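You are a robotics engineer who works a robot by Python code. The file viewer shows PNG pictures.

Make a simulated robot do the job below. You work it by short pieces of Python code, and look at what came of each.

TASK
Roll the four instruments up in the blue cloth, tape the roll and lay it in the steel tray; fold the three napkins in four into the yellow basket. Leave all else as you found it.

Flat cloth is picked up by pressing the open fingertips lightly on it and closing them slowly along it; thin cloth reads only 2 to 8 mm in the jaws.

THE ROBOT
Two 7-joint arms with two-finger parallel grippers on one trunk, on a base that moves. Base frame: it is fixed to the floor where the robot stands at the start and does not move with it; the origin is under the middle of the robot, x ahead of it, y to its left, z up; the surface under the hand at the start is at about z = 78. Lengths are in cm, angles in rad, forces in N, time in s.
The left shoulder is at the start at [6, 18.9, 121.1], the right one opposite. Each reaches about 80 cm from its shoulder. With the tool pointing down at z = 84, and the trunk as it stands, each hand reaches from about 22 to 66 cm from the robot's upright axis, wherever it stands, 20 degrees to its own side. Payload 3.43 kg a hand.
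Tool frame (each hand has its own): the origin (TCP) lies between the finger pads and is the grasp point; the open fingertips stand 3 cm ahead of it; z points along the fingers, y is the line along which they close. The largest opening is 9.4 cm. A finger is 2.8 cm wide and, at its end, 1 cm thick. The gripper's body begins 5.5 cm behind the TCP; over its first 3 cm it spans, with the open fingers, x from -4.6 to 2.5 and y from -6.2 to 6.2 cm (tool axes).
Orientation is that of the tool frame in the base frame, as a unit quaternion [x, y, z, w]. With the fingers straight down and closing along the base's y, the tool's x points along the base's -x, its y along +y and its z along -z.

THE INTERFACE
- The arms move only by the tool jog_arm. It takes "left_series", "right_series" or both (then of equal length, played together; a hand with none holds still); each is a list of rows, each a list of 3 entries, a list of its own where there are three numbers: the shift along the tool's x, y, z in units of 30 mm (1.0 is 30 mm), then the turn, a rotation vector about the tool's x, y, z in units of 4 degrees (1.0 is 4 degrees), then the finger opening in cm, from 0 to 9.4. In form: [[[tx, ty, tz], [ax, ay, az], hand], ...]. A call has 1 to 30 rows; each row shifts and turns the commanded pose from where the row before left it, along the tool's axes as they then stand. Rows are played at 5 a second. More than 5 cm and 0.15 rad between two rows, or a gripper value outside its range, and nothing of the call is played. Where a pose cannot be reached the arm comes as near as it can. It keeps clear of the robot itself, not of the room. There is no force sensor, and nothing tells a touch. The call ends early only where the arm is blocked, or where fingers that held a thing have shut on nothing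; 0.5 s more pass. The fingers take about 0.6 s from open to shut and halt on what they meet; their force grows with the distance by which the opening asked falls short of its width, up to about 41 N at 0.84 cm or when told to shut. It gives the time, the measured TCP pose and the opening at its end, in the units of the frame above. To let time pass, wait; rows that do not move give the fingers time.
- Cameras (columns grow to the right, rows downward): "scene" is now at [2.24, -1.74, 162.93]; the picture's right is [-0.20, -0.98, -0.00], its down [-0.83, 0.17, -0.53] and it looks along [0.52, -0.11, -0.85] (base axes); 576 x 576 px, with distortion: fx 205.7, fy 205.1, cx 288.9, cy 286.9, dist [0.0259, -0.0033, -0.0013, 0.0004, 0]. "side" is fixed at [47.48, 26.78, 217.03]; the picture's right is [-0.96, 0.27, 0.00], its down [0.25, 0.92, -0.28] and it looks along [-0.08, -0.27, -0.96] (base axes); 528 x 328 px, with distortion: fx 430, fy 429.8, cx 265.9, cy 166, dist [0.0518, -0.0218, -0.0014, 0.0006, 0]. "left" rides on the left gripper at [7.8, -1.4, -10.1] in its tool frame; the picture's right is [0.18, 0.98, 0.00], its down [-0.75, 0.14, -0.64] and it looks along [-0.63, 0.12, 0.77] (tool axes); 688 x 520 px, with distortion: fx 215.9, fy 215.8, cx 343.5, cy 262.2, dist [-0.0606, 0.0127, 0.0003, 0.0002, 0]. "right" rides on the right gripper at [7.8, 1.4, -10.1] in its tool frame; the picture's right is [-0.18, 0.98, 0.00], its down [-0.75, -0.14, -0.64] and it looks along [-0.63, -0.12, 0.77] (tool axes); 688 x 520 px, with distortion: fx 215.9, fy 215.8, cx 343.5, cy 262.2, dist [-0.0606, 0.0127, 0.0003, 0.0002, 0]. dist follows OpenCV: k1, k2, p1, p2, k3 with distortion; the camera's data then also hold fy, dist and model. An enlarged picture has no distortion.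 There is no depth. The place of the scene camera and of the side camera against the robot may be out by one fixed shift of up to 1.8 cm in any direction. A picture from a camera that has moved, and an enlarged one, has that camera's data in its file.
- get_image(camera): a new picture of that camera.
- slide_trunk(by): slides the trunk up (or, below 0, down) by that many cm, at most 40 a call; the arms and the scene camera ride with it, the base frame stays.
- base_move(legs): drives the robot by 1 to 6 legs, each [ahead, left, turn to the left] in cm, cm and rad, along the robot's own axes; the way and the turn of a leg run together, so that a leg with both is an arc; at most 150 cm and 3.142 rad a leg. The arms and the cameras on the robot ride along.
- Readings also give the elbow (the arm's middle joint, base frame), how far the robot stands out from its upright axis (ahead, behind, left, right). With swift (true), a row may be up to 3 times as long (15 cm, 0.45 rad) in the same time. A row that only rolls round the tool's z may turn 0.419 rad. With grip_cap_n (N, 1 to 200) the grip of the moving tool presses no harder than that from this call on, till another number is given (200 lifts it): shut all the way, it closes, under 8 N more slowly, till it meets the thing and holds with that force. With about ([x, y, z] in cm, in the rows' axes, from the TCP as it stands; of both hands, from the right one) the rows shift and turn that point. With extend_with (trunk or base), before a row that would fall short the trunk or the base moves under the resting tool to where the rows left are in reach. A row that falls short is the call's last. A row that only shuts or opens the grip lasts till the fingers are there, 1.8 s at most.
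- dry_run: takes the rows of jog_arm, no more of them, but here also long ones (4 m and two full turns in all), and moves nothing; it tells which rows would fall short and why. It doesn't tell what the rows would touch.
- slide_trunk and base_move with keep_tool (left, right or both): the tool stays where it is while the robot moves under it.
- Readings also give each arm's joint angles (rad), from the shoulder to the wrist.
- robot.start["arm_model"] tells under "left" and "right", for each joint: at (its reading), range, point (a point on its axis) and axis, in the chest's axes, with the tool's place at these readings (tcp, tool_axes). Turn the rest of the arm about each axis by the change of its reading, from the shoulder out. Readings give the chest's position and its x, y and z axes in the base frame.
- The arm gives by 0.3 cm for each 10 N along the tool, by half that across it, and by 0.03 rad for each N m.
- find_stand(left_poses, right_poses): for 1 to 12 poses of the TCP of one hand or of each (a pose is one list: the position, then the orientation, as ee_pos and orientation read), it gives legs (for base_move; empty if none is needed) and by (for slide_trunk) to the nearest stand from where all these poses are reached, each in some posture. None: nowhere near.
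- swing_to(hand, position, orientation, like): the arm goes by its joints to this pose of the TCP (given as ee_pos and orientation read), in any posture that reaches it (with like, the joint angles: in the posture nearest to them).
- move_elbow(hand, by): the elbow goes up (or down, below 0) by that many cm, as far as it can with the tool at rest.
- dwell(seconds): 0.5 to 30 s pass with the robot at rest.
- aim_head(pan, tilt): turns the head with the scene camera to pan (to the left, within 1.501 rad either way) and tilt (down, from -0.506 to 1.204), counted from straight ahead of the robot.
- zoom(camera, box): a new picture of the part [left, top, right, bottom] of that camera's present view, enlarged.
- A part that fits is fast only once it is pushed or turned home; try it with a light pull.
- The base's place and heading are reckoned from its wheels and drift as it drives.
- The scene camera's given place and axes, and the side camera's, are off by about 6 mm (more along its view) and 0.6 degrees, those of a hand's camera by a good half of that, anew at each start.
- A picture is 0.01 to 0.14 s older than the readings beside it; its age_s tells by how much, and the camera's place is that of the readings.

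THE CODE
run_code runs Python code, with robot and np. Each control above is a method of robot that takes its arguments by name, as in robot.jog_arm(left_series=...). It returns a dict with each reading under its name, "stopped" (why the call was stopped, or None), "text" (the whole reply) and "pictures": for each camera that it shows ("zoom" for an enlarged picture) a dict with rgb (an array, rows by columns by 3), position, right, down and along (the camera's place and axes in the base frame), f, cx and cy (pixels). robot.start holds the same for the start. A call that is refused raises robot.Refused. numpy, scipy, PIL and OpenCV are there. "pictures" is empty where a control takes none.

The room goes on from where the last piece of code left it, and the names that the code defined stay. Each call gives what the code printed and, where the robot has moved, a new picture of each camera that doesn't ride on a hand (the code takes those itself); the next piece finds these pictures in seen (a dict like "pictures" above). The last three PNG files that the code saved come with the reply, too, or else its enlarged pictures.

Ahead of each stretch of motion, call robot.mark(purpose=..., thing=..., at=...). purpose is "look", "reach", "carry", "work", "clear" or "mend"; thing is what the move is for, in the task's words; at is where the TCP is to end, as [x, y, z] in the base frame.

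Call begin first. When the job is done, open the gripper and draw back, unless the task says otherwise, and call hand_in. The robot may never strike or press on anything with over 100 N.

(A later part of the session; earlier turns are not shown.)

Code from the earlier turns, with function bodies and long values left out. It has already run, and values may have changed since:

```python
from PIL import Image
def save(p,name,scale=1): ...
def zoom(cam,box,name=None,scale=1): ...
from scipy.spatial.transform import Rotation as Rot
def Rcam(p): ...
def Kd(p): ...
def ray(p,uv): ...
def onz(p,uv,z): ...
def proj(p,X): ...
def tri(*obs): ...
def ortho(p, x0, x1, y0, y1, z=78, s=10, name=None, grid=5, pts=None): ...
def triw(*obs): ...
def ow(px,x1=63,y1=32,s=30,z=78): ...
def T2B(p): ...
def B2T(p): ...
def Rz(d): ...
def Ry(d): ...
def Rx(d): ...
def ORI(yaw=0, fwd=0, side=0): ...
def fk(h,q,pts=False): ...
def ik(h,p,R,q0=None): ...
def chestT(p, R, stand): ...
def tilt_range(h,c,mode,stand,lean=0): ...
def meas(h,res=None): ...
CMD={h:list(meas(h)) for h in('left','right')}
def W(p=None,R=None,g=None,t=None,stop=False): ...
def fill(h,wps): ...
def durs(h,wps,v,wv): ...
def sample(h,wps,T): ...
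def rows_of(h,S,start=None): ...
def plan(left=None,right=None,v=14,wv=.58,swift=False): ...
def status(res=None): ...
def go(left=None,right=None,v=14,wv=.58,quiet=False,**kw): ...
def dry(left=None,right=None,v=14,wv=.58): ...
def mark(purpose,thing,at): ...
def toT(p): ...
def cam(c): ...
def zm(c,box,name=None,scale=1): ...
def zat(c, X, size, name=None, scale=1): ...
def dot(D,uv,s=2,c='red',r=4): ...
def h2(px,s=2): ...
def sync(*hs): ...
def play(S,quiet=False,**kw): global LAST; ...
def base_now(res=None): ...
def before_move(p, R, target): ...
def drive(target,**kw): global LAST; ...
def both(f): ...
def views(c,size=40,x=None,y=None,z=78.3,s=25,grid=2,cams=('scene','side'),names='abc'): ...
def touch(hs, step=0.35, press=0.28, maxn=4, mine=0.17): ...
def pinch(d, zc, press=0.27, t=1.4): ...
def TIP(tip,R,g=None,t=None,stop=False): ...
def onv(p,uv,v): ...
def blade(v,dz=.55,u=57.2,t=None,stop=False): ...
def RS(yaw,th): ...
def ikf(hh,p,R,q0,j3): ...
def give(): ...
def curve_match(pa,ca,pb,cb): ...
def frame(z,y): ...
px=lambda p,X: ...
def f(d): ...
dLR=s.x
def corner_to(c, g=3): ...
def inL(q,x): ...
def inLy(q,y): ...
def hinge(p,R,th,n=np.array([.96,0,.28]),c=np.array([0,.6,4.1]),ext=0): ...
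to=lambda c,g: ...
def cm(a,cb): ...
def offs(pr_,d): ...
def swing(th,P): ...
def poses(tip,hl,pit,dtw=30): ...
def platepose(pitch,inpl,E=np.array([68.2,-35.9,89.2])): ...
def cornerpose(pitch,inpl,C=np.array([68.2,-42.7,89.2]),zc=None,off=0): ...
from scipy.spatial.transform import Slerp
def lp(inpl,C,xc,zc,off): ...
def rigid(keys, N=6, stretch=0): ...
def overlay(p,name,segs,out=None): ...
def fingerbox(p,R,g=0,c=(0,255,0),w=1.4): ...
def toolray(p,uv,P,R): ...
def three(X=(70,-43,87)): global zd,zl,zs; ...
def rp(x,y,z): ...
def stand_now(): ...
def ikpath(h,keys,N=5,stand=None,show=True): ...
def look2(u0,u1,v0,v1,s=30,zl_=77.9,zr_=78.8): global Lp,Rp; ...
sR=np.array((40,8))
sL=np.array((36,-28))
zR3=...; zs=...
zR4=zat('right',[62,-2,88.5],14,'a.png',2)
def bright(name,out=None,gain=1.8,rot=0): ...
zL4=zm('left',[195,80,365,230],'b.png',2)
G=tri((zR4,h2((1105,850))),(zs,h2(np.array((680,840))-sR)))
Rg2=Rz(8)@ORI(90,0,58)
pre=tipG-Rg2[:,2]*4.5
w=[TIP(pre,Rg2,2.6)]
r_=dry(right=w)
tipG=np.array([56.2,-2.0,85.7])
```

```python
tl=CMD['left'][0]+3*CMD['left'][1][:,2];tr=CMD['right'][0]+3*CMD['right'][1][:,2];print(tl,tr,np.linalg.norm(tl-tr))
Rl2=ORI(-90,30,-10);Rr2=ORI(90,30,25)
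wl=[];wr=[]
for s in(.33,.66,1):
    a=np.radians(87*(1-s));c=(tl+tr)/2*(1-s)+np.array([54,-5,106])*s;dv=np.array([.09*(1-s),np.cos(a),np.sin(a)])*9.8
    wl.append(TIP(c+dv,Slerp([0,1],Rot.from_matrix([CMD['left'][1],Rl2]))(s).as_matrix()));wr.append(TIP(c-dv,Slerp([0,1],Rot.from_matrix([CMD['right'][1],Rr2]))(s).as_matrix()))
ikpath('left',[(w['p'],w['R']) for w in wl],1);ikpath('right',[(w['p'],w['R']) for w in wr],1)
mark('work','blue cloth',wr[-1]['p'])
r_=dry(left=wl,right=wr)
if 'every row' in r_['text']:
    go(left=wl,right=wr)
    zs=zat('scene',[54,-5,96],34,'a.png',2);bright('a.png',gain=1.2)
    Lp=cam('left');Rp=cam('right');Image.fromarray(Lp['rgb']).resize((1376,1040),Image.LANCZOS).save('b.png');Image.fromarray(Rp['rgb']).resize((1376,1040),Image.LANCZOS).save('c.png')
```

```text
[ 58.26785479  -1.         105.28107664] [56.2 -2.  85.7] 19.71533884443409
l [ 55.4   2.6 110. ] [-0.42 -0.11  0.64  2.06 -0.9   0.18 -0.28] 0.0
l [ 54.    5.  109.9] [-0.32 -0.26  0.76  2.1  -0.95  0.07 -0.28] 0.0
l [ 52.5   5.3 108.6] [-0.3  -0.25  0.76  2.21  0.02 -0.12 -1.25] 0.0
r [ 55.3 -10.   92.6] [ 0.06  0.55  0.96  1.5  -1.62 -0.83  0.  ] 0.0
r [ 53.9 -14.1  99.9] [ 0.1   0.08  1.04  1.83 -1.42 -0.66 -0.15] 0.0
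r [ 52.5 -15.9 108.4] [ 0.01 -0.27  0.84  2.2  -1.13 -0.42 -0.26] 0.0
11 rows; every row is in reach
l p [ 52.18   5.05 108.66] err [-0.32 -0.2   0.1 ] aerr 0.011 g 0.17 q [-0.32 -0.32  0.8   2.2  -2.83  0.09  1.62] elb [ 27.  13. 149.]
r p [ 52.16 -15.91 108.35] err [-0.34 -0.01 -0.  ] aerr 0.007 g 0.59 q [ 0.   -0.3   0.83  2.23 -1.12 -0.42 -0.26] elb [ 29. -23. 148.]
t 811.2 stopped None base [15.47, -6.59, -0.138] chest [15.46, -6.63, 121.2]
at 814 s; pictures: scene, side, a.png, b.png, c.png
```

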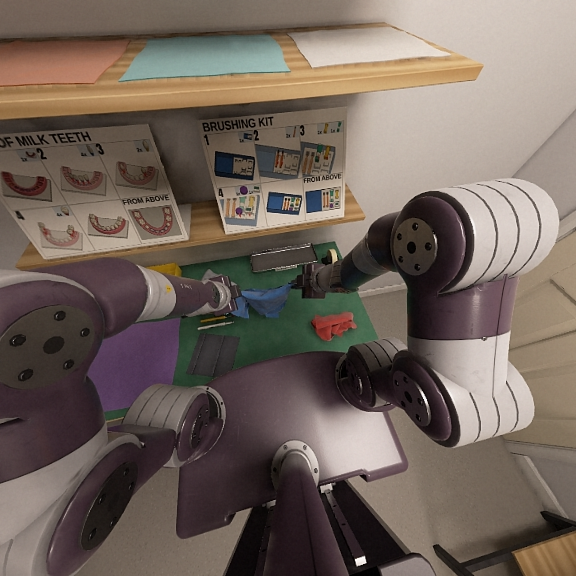

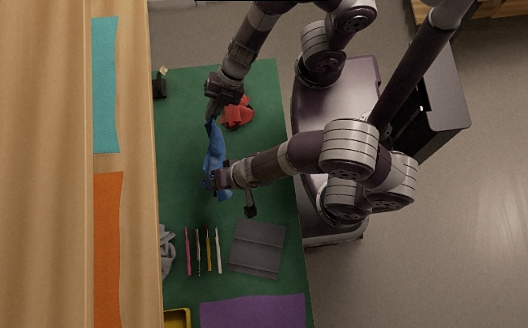

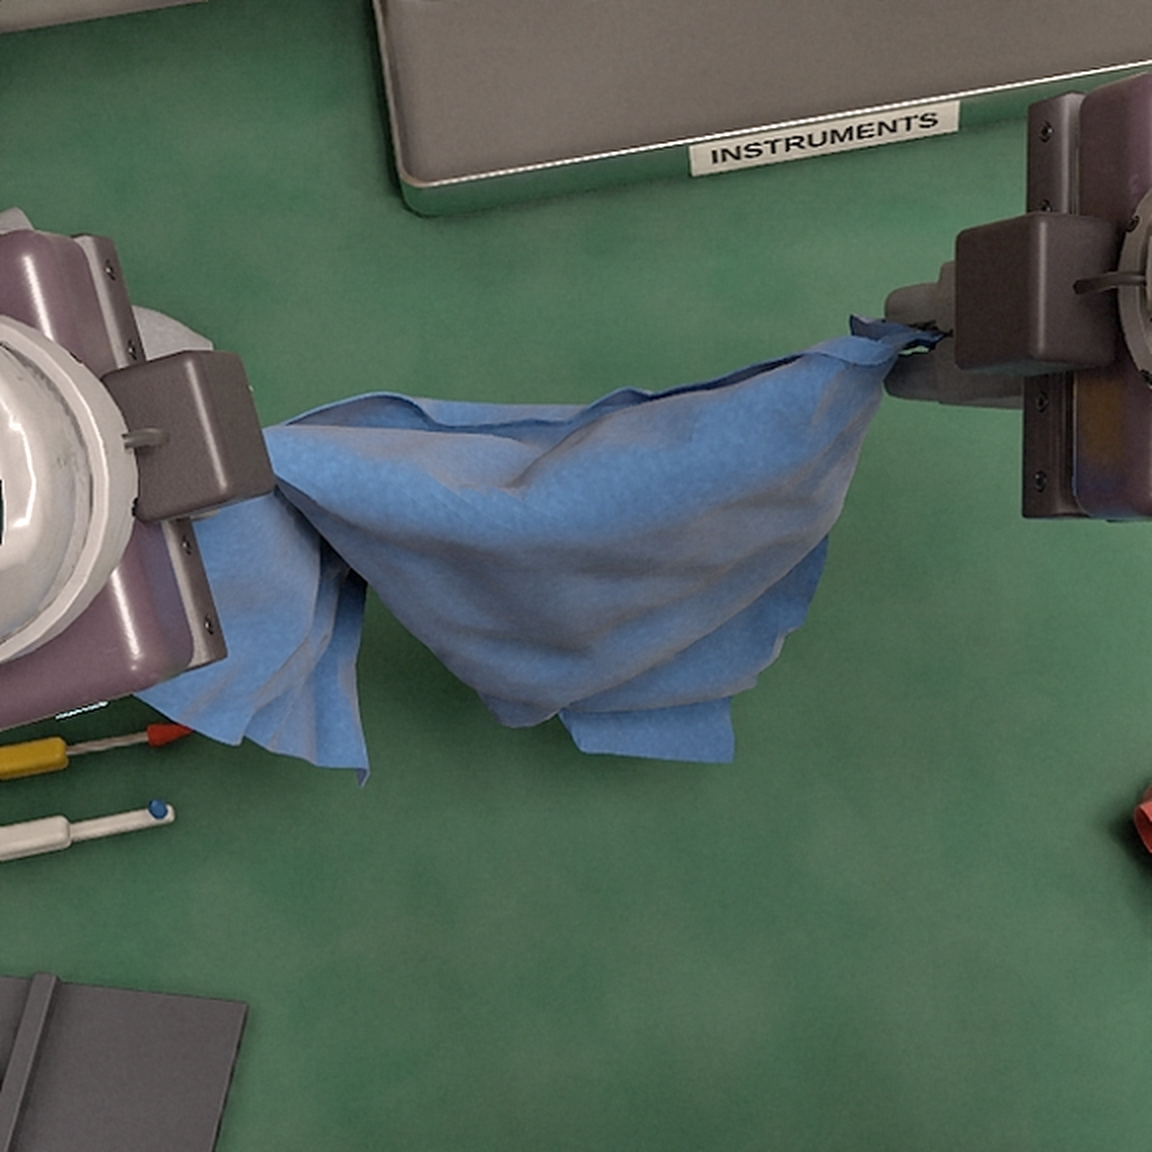

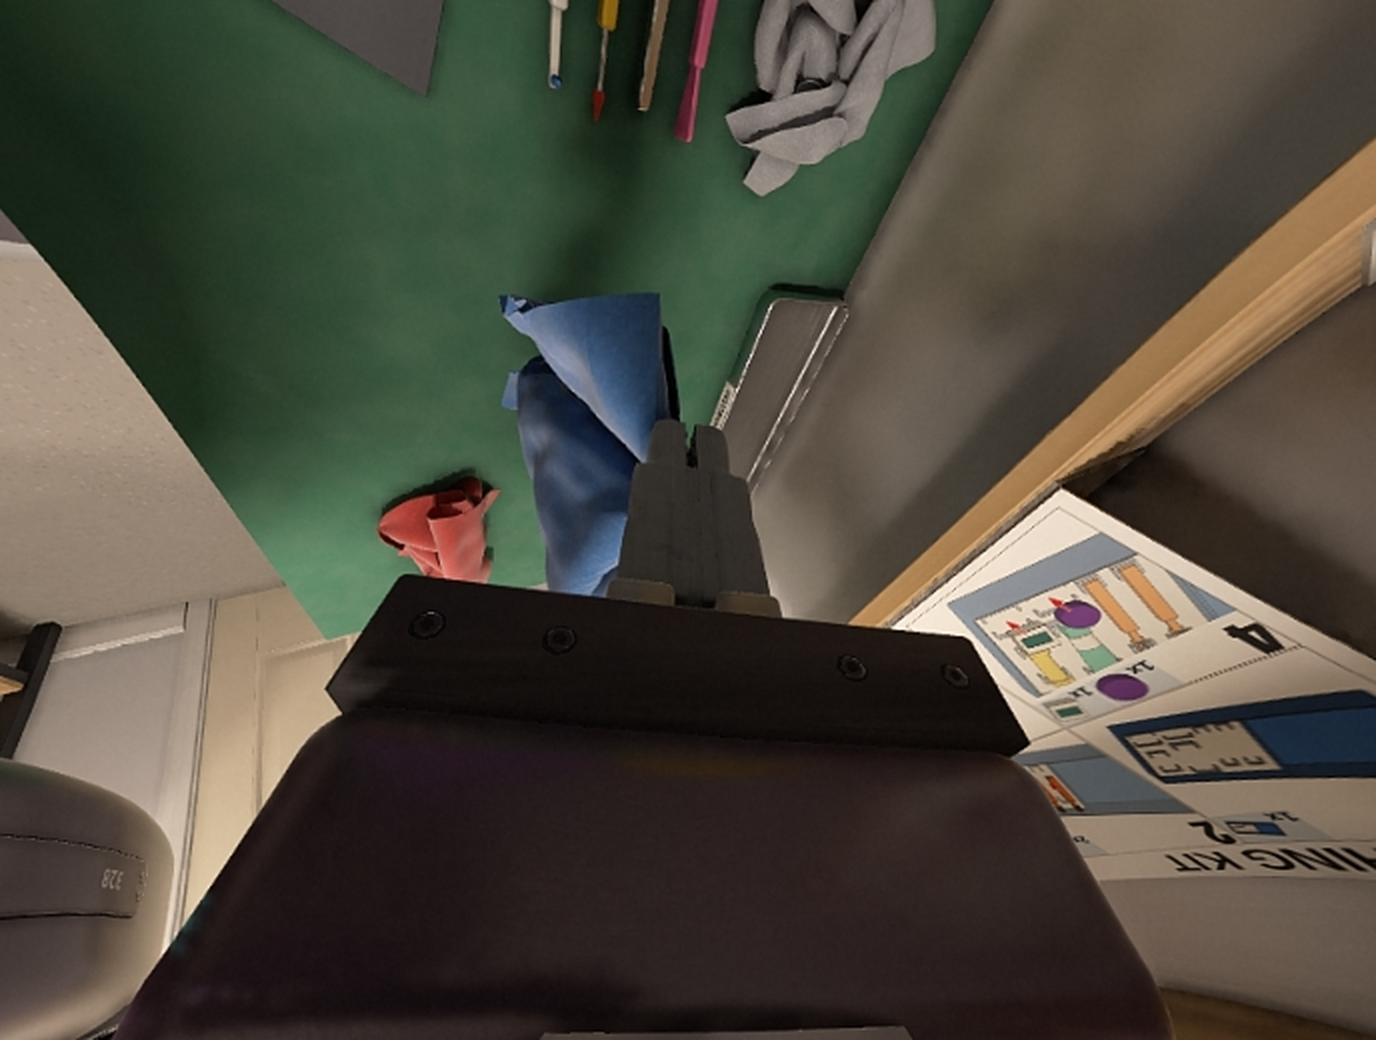

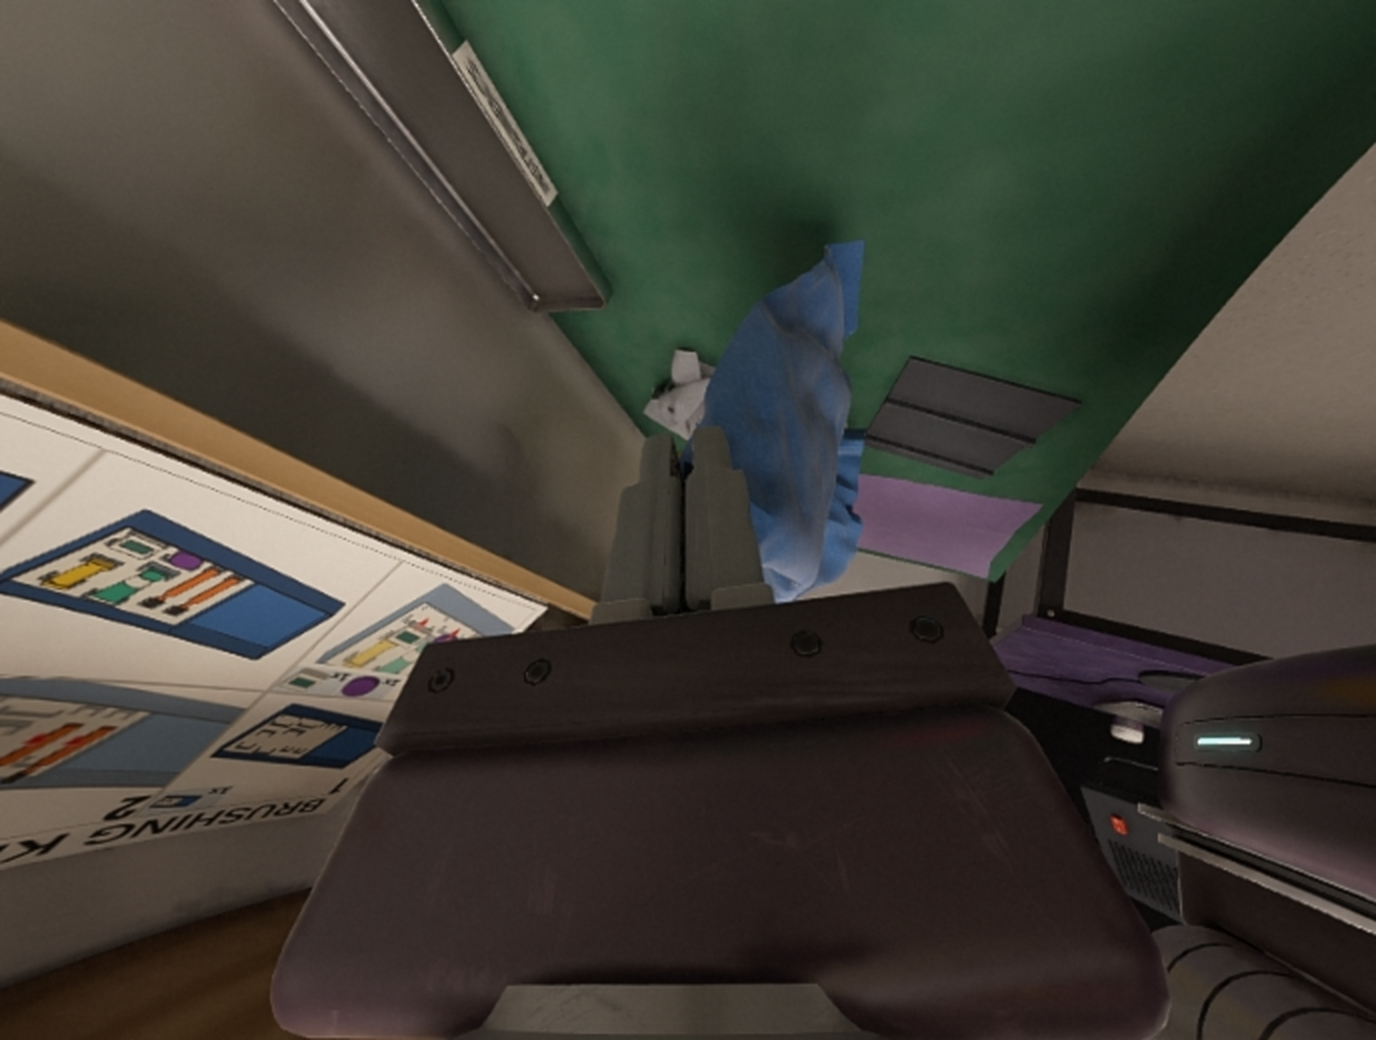

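```python
Rr3=ORI(90,55,25);Rl3=Rz(0)@ORI(-90,0,-58)
tR=np.array([54,-8,118.])
wl=[W(CMD['left'][0]+[0,-3,-1],None,0,t=.6,stop=True),W(None,None,3.0,t=.6),TIP([53,10,104],ORI(-90,25,-30),3.0),TIP([52,6,92],Rl3,3.0)]
wr=[W(t=.6),W(t=.6),TIP([54,-11,112],ORI(90,42,25)),TIP(tR,Rr3)]
ikpath('left',[(w['p'],w['R']) for w in wl[2:]],3);ikpath('right',[(w['p'],w['R']) for w in wr[2:]],2)
r_=dry(left=wl,right=wr)
```

```text
l [ 52.2   7.3 107.8] [-0.27 -0.27  0.77  2.18 -2.82  0.05  1.63] 3.0
l [ 52.    9.3 107.1] [ 0.1  -0.27  0.87  2.16 -1.39 -0.42 -0.11] 0.0
l [ 51.7  11.4 106.4] [ 0.28 -0.17  0.85  2.14 -1.54 -0.59 -0.1 ] 0.0
l [ 51.8  10.4 102.1] [ 0.34  0.11  0.86  1.98 -1.68 -0.74 -0.07] 0.0
l [51.9  9.5 97.8] [ 0.36  0.4   0.84  1.79 -1.83 -0.89 -0.01] 0.0
l [52.   8.5 93.6] [ 0.36  0.71  0.78  1.57 -1.98 -1.04  0.09] 0.0
r [ 52.2 -13.9 111.2] [-0.13 -0.27  0.66  2.37 -0.72 -0.41 -0.52] 0.0
r [ 52.  -11.9 114. ] [-0.29 -0.27  0.51  2.49 -0.27 -0.42 -0.81] 0.0
r [ 51.8 -10.3 116.8] [-0.46 -0.27  0.43  2.53  0.2  -0.46 -1.12] 0.61
r [ 51.5  -8.7 119.6] [-0.66 -0.27  0.38  2.53  0.66 -0.56 -1.43] 1.07
16 rows; left hand would fall short: row 7, 8, 9, 10, 11, 12, 13, 14, 15, 16 (row 7: joint 2, 5 at its end (1 is at the shoulder); short by 0.9 cm and 0.052 rad; another posture of the arm reaches the last pose; with extend_with the robot looks for a place from which the rows are in reach)
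right hand would fall short: row 14 (row 14: joint 2, 4 at its end (1 is at the shoulder); short by 1.2 cm and 0.035 rad; the last pose is in reach with the trunk moved by 5.0 cm; with extend_with the robot looks for a place from which the rows are in reach)
at 818 s; pictures: scene, side
```

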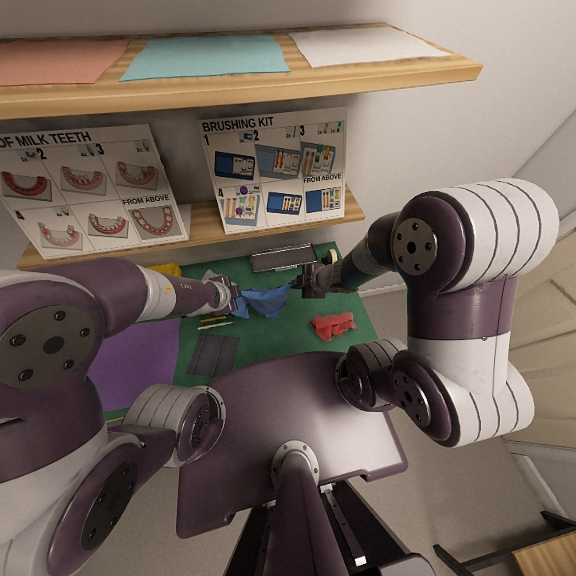

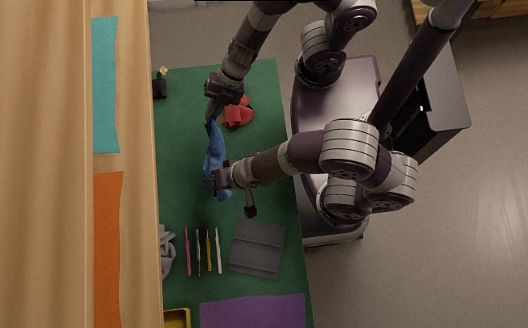

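```python
tR=np.array([58,-8,116.]);Rr3=ORI(90,58,22)
for mid in[ORI(-90,15,-10),ORI(-90,12,-14),ORI(-90,18,-12)]:
    wl=[W(CMD['left'][0]+[0,-2,-.5],None,0,t=.6,stop=True),W(None,None,3.0,t=.6),TIP([53,6,103],mid,3.0),TIP([54,10,98],ORI(-90,5,-30),3.0),TIP([56,7,91],Rl3,3.0)]
    wr=[W(t=.6),W(t=.6),TIP([55,-14,108],ORI(90,36,25)),TIP([56.5,-11,112],ORI(90,47,25)),TIP(tR,Rr3)]
    r_=dry(left=wl,right=wr)
    if 'every row' in r_['text']: break
```

```text
18 rows; every row is in reach
at 822 s; pictures: scene, side
```

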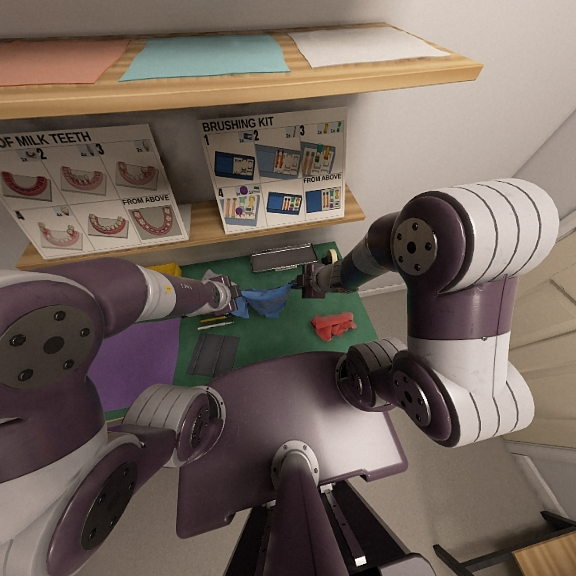

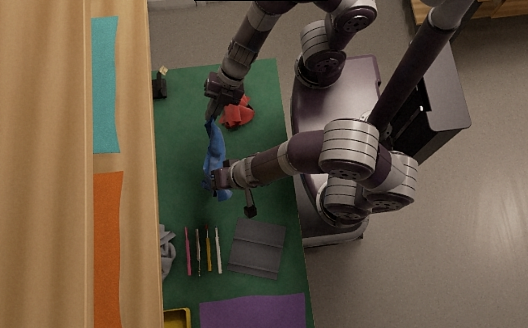

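```python
mark('work','blue cloth',wr[-1]['p'])
go(left=wl,right=wr)
robot.dwell(seconds=1.0)
zs=zat('scene',[57,-7,97],34,'a.png',2);bright('a.png',gain=1.2)
Lp=cam('left');Image.fromarray(Lp['rgb']).resize((1376,1040),Image.LANCZOS).save('b.png')
Rp=cam('right');Image.fromarray(Rp['rgb']).resize((1376,1040),Image.LANCZOS).save('c.png')
```

```text
l p [55.76  9.53 92.71] err [-0.24 -0.01  0.12] aerr 0.006 g 3.04 q [ 0.36  0.66  1.03  1.18 -2.06 -1.12  0.27] elb [ 46.  23. 129.]
r p [ 55.14  -8.45 117.54] err [-0.31  0.14  0.07] aerr 0.002 g 0.56 q [-0.61 -0.22  0.54  2.41  0.53 -0.69 -1.36] elb [ 26. -21. 151.]
t 826.2 stopped None base [15.47, -6.59, -0.138] chest [15.54, -6.59, 121.54]
at 828 s; pictures: scene, side, a.png, b.png, c.png
```

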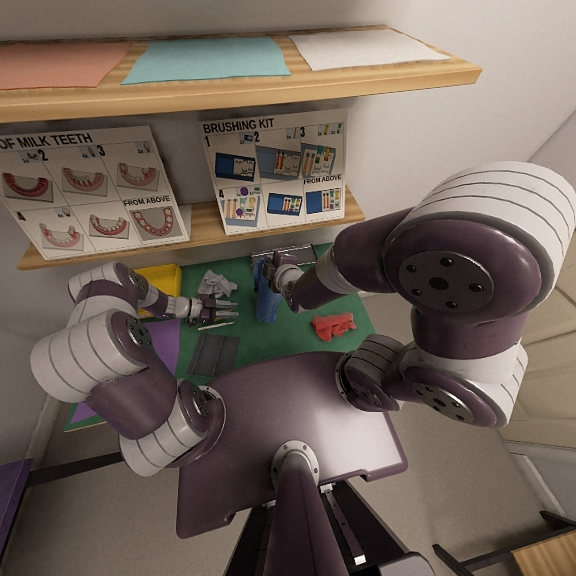

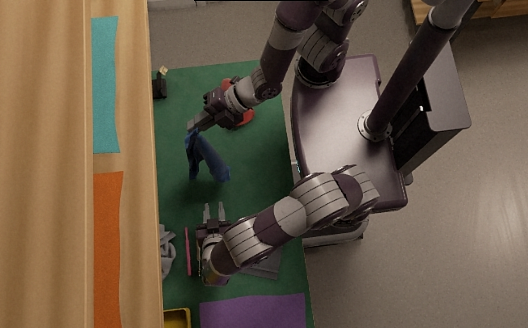

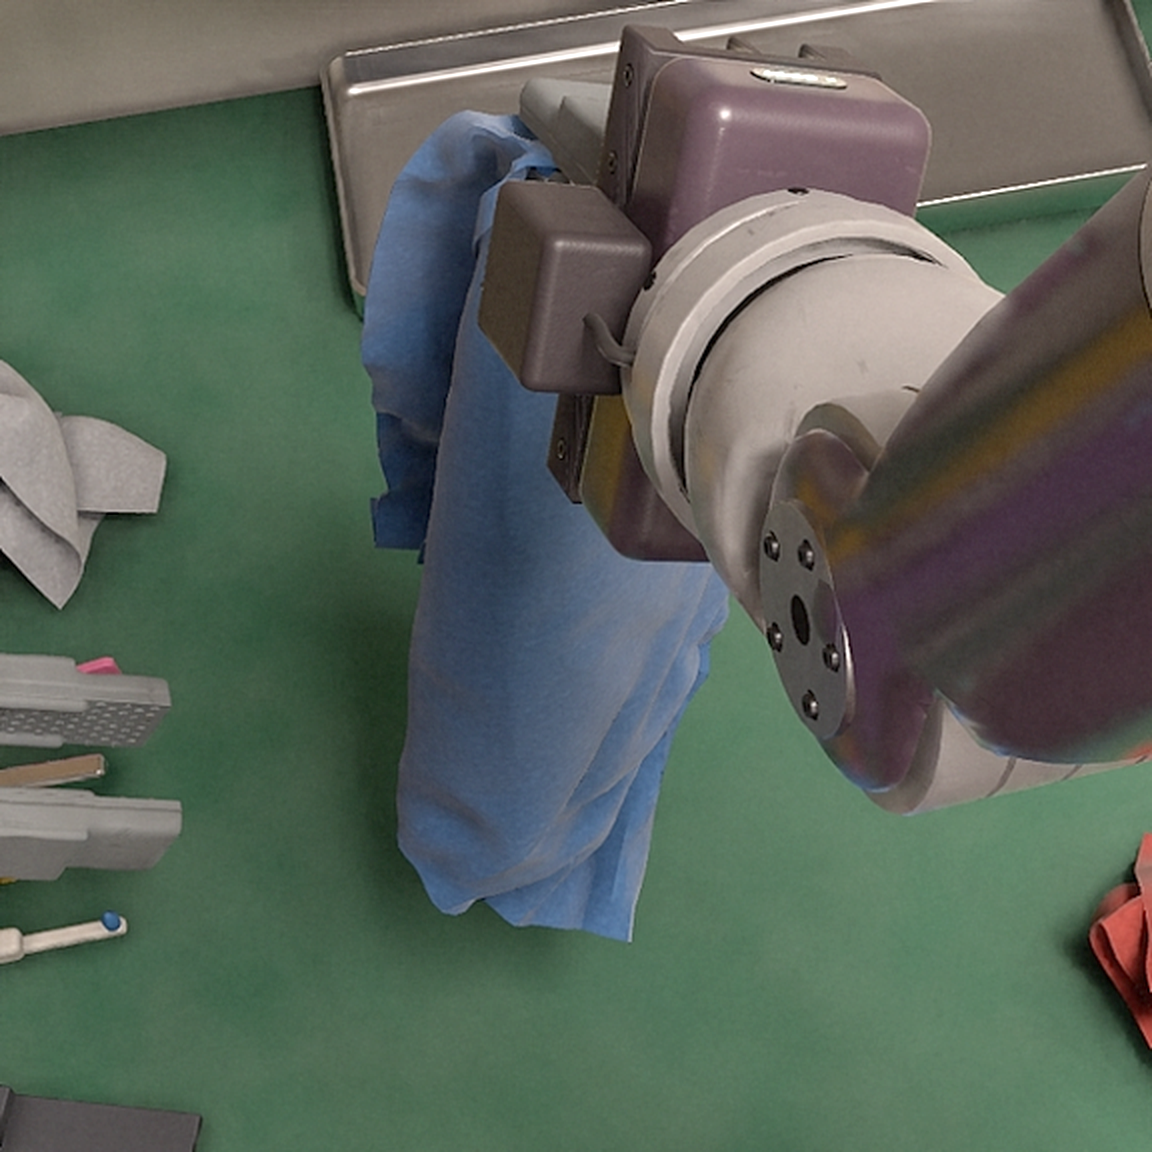

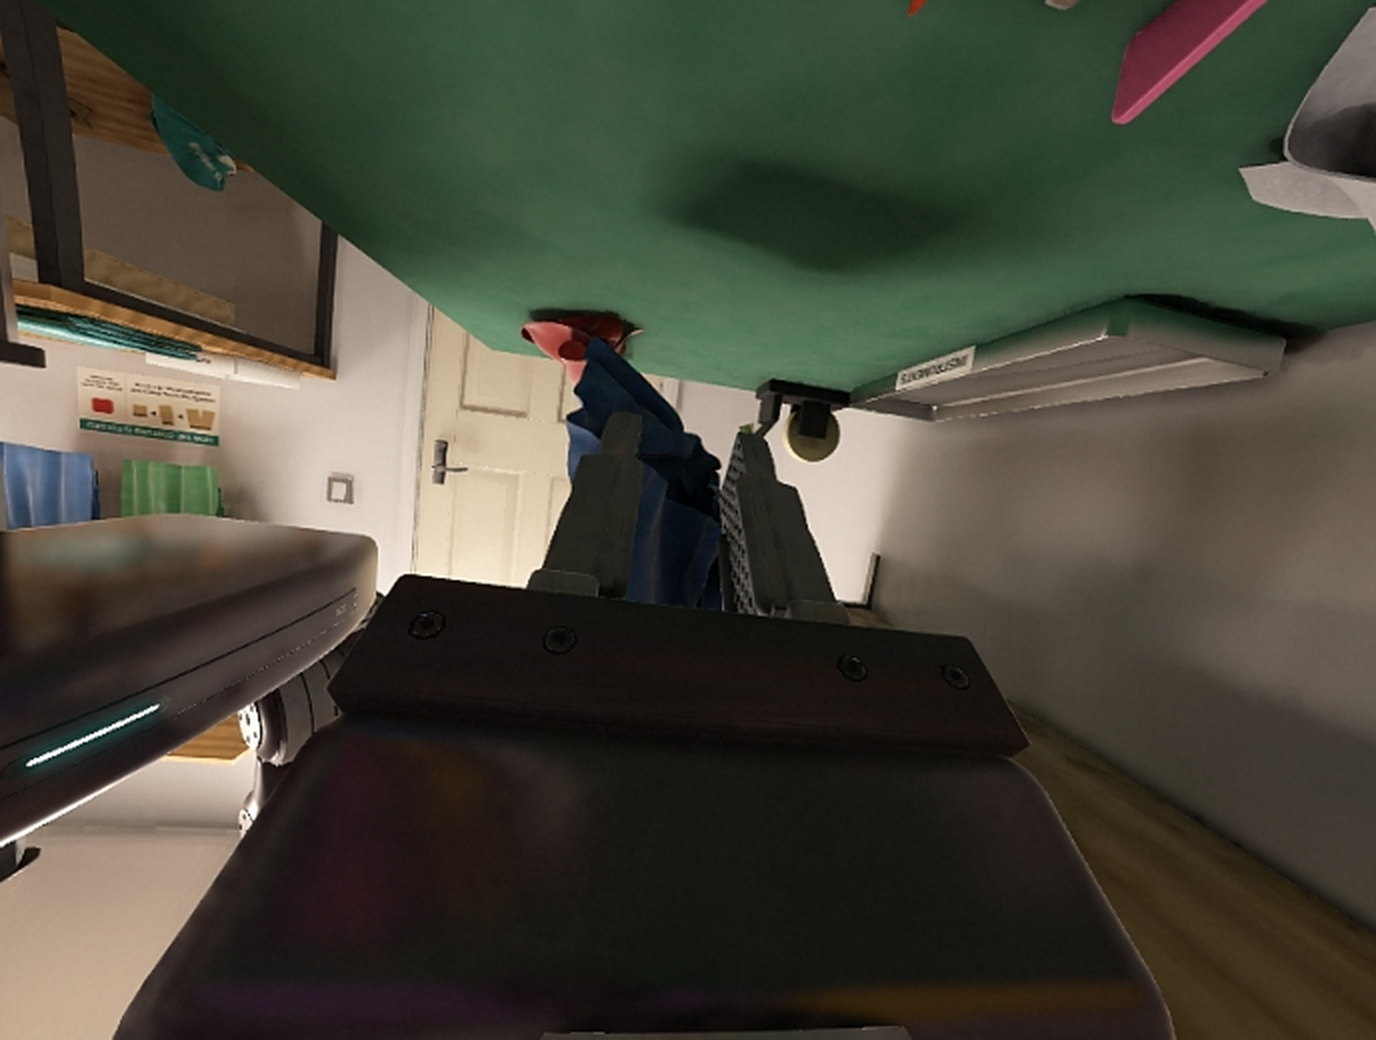

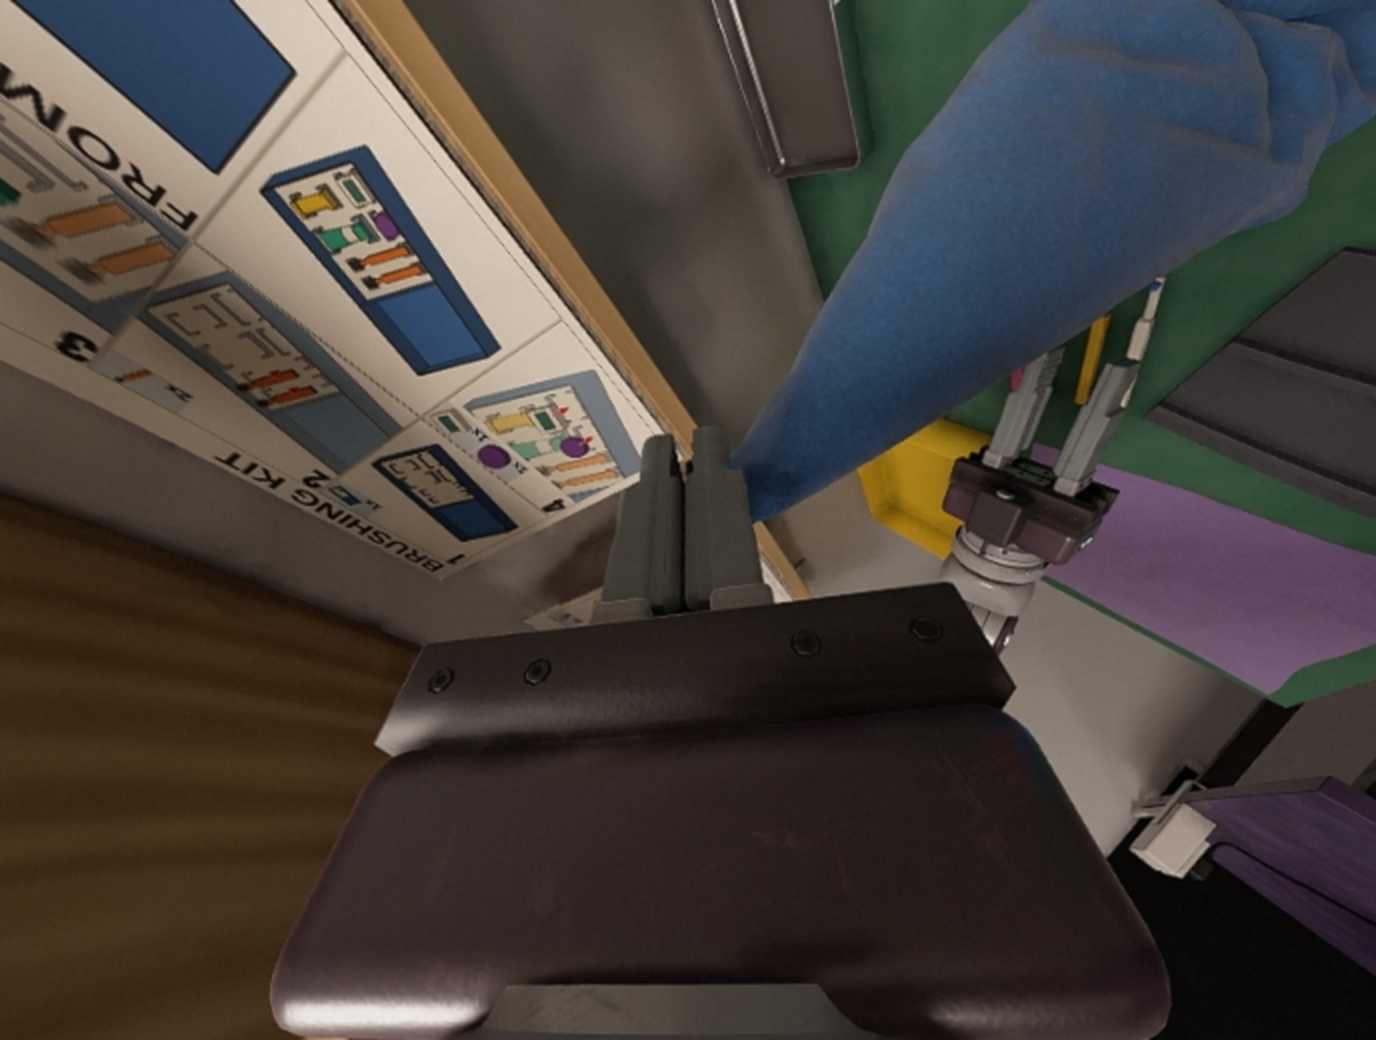

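```python
zd=zat('side',[57,-5,97],22,'a.png',2);bright('a.png',gain=1.8)
zL4=zm('left',[265,155,395,305],'b.png',2);bright('b.png',gain=2.2)
zs3=zat('scene',[60,-5,97],16,'c.png',2);bright('c.png',gain=1.4)
```

```text
at 828 s; pictures: a.png, b.png, c.png
```

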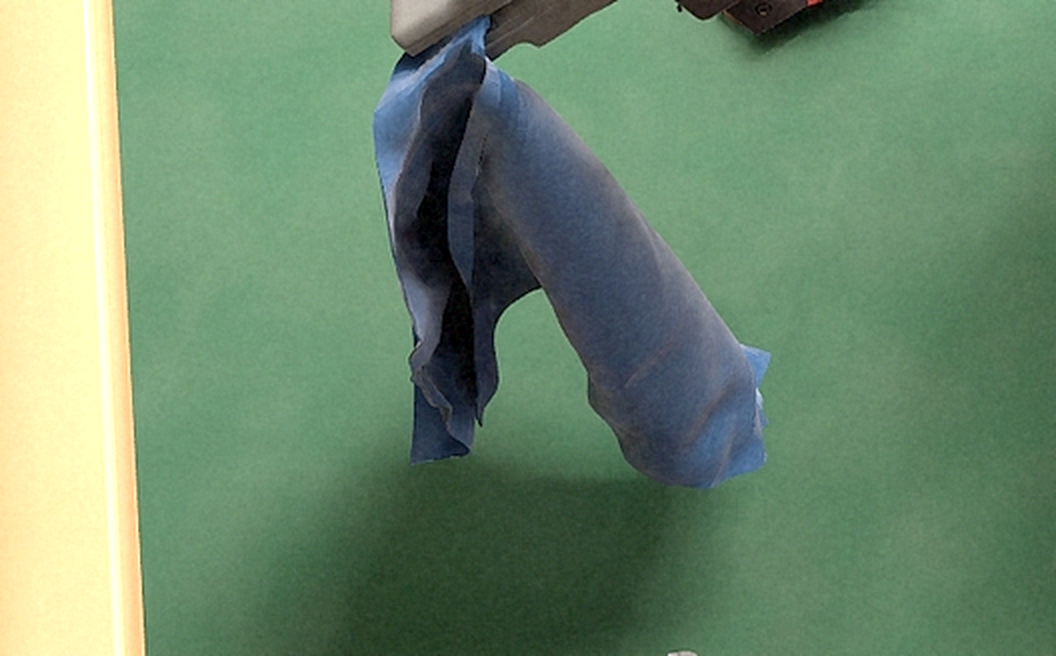

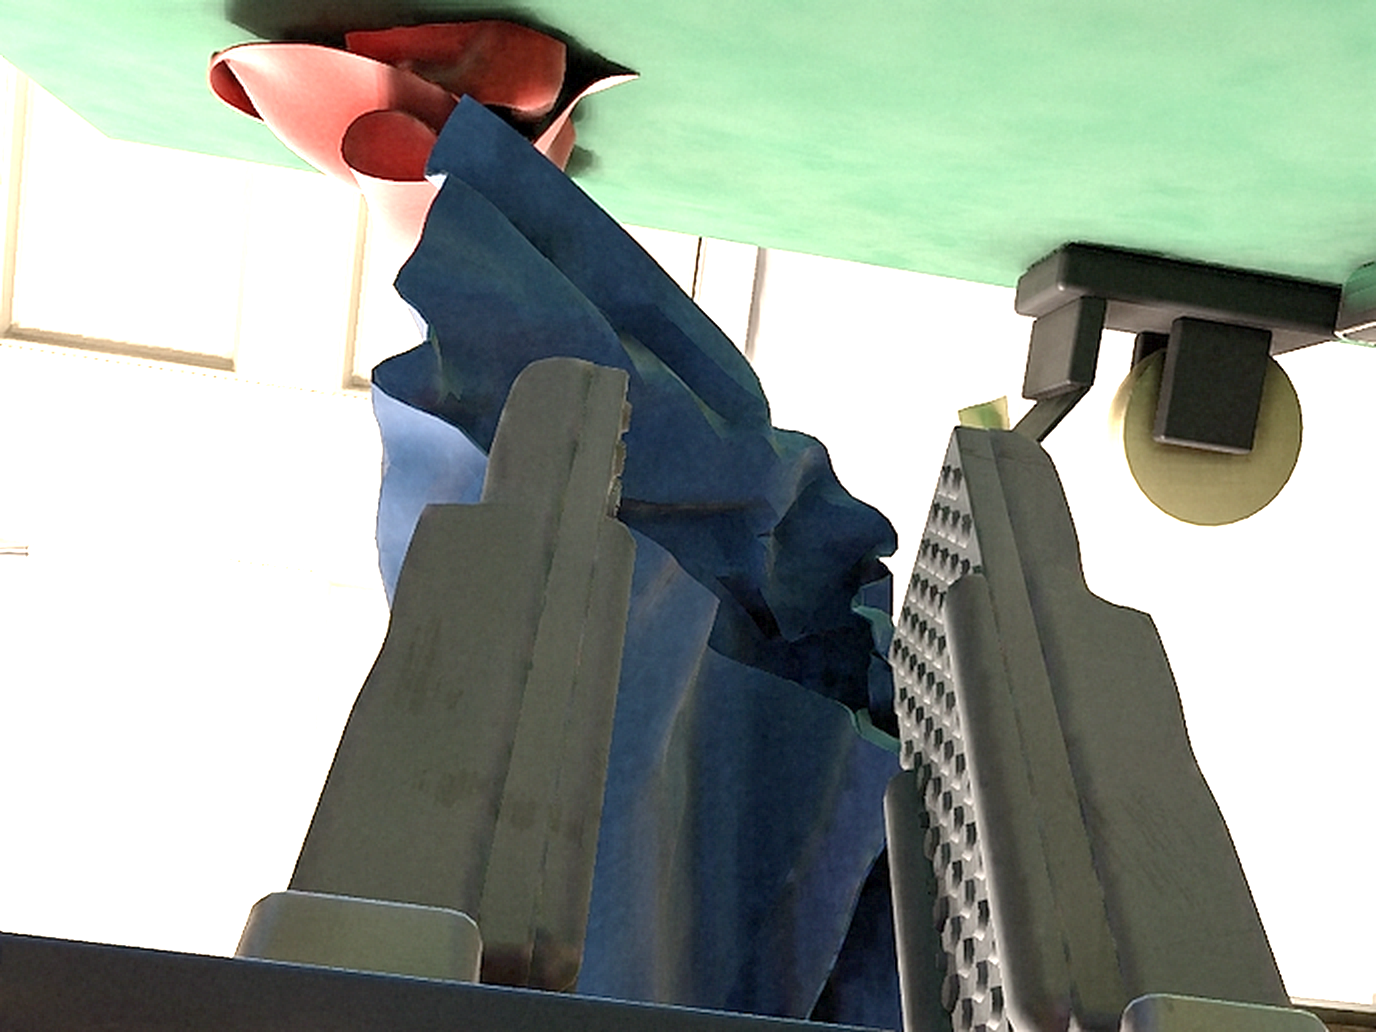

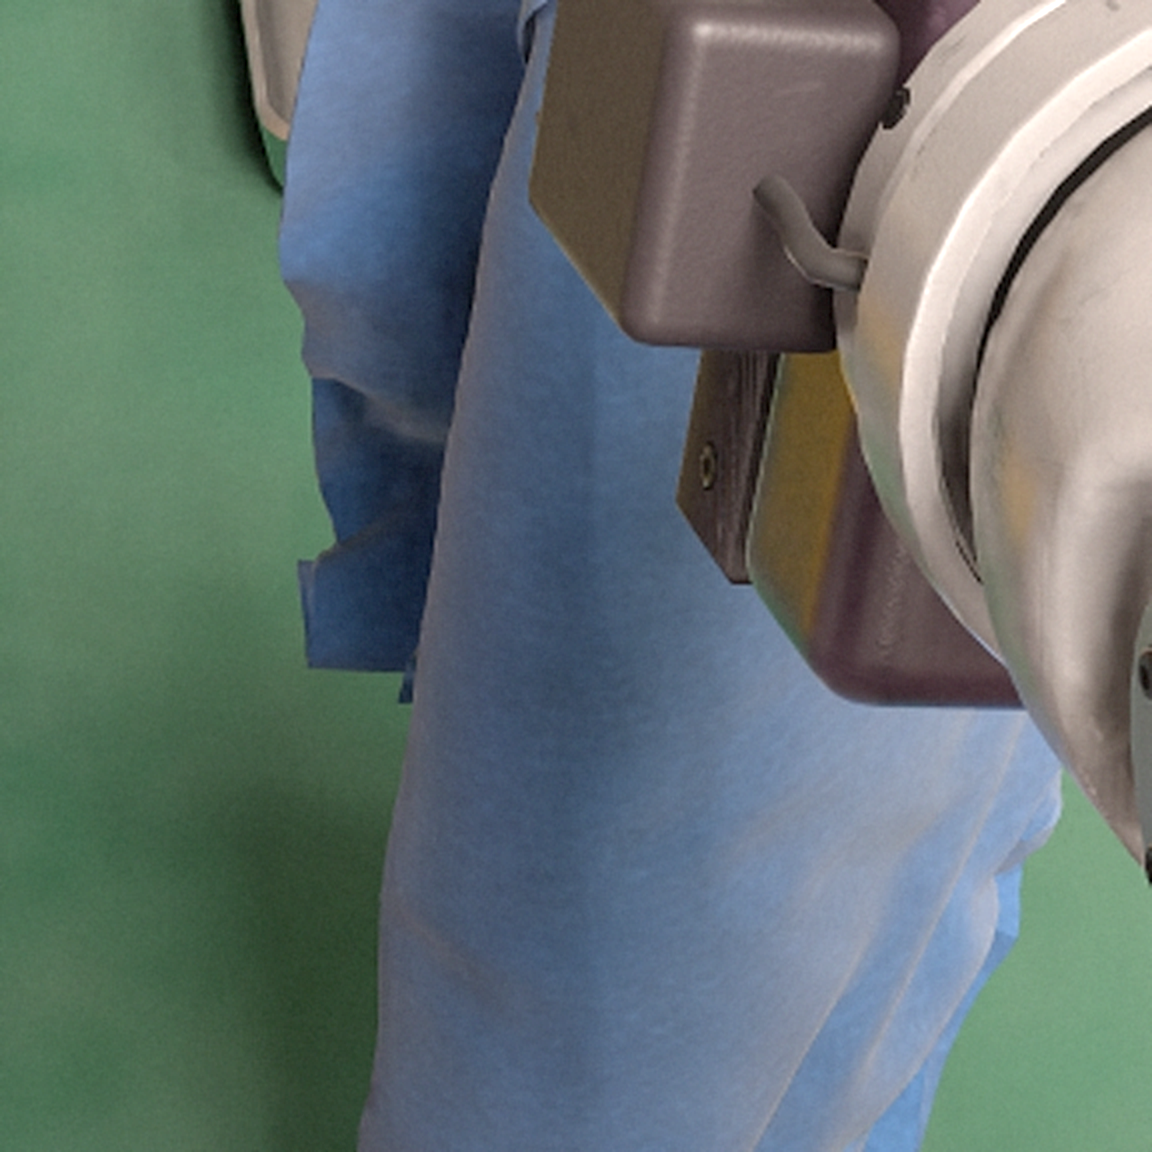

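```python
pl,Rl,gl=meas('left');pr,Rr,gr=meas('right')
E1=tri((zL4,h2(np.array((465,96))+(18,0))),(zs,h2(np.array((632,940))-sL*34/44)));print('E',E1,px(zd,E1[0]))
od=np.array((770,352))-px(zd,E1[0]);print(od)
k=1152/16/44
H1=tri((zd,h2(np.array((411,463))-od)),(zs3,h2(np.array((308,667))-sL*k)));print('H',H1,px(zL4,H1[0]))
B1=tri((zd,h2(np.array((481,425))-od)),(zs3,h2(np.array((400,702))-sL*k)));print('B',B1,px(zL4,B1[0]))
print('G',pr+3*Rr[:,2]+dLR)
```

```text
E (array([50.24, -5.81, 84.27]), array([0.28, 0.28])) [754.24157791 383.99002047]
[ 15.75842209 -31.99002047]
H (array([62.07, -0.47, 92.41]), array([0.73, 0.73])) [1111.14447287  655.25135256]
B (array([59.68, -1.46, 94.22]), array([0.17, 0.17])) [935.23834729 736.42086012]
G [ 57.09224673  -8.04556319 115.46516513]
at 828 s; pictures: none, as the robot has not moved
```

```python
tR=np.array([57,-9,115.]);Rr4=Rz(58)@Rr3
wr=[TIP(tR,Rr4,t=2.0)]
ikpath('right',[(w['p'],w['R']) for w in wr],3)
wl=[TIP([56,8,93],Rl3,3.0,t=2.0)]
mark('work','blue cloth',wr[-1]['p'])
r_=dry(left=wl,right=wr)
if 'every row' in r_['text']:
    go(left=wl,right=wr)
    zd=zat('side',[57,-4,95],20,'a.png',2);bright('a.png',gain=1.8)
    zL4=zm('left',[280,170,400,290],'b.png',2);bright('b.png',gain=2.2)
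    zs3=zat('scene',[57,-2,93],22,'c.png',2);bright('c.png',gain=1.4)
```

```text
r [ 55.7  -9.6 117.1] [-0.22 -0.12  0.43  2.47 -0.47 -0.73 -0.94] 0.0
r [ 55.9 -10.5 116.8] [ 0.06  0.05  0.33  2.39 -1.19 -0.88 -0.73] 0.0
r [ 56.2 -11.5 116.5] [ 0.18  0.23  0.26  2.21 -1.68 -1.05 -0.61] 0.0
10 rows; every row is in reach
l p [55.85 10.52 94.6 ] err [-0.15 -0.03  0.01] aerr 0.004 g 3.04 q [ 0.38  0.61  1.01  1.22 -2.1  -1.15  0.3 ] elb [ 45.  24. 130.]
r p [ 55.89 -11.46 116.49] err [-0.27  0.02  0.02] aerr 0.008 g 0.49 q [ 0.18  0.13  0.39  2.15 -1.69 -1.04 -0.59] elb [ 35. -26. 149.]
t 830.8 stopped None base [15.47, -6.59, -0.138] chest [15.61, -6.64, 121.54]
at 834 s; pictures: scene, side, a.png, b.png, c.png
```

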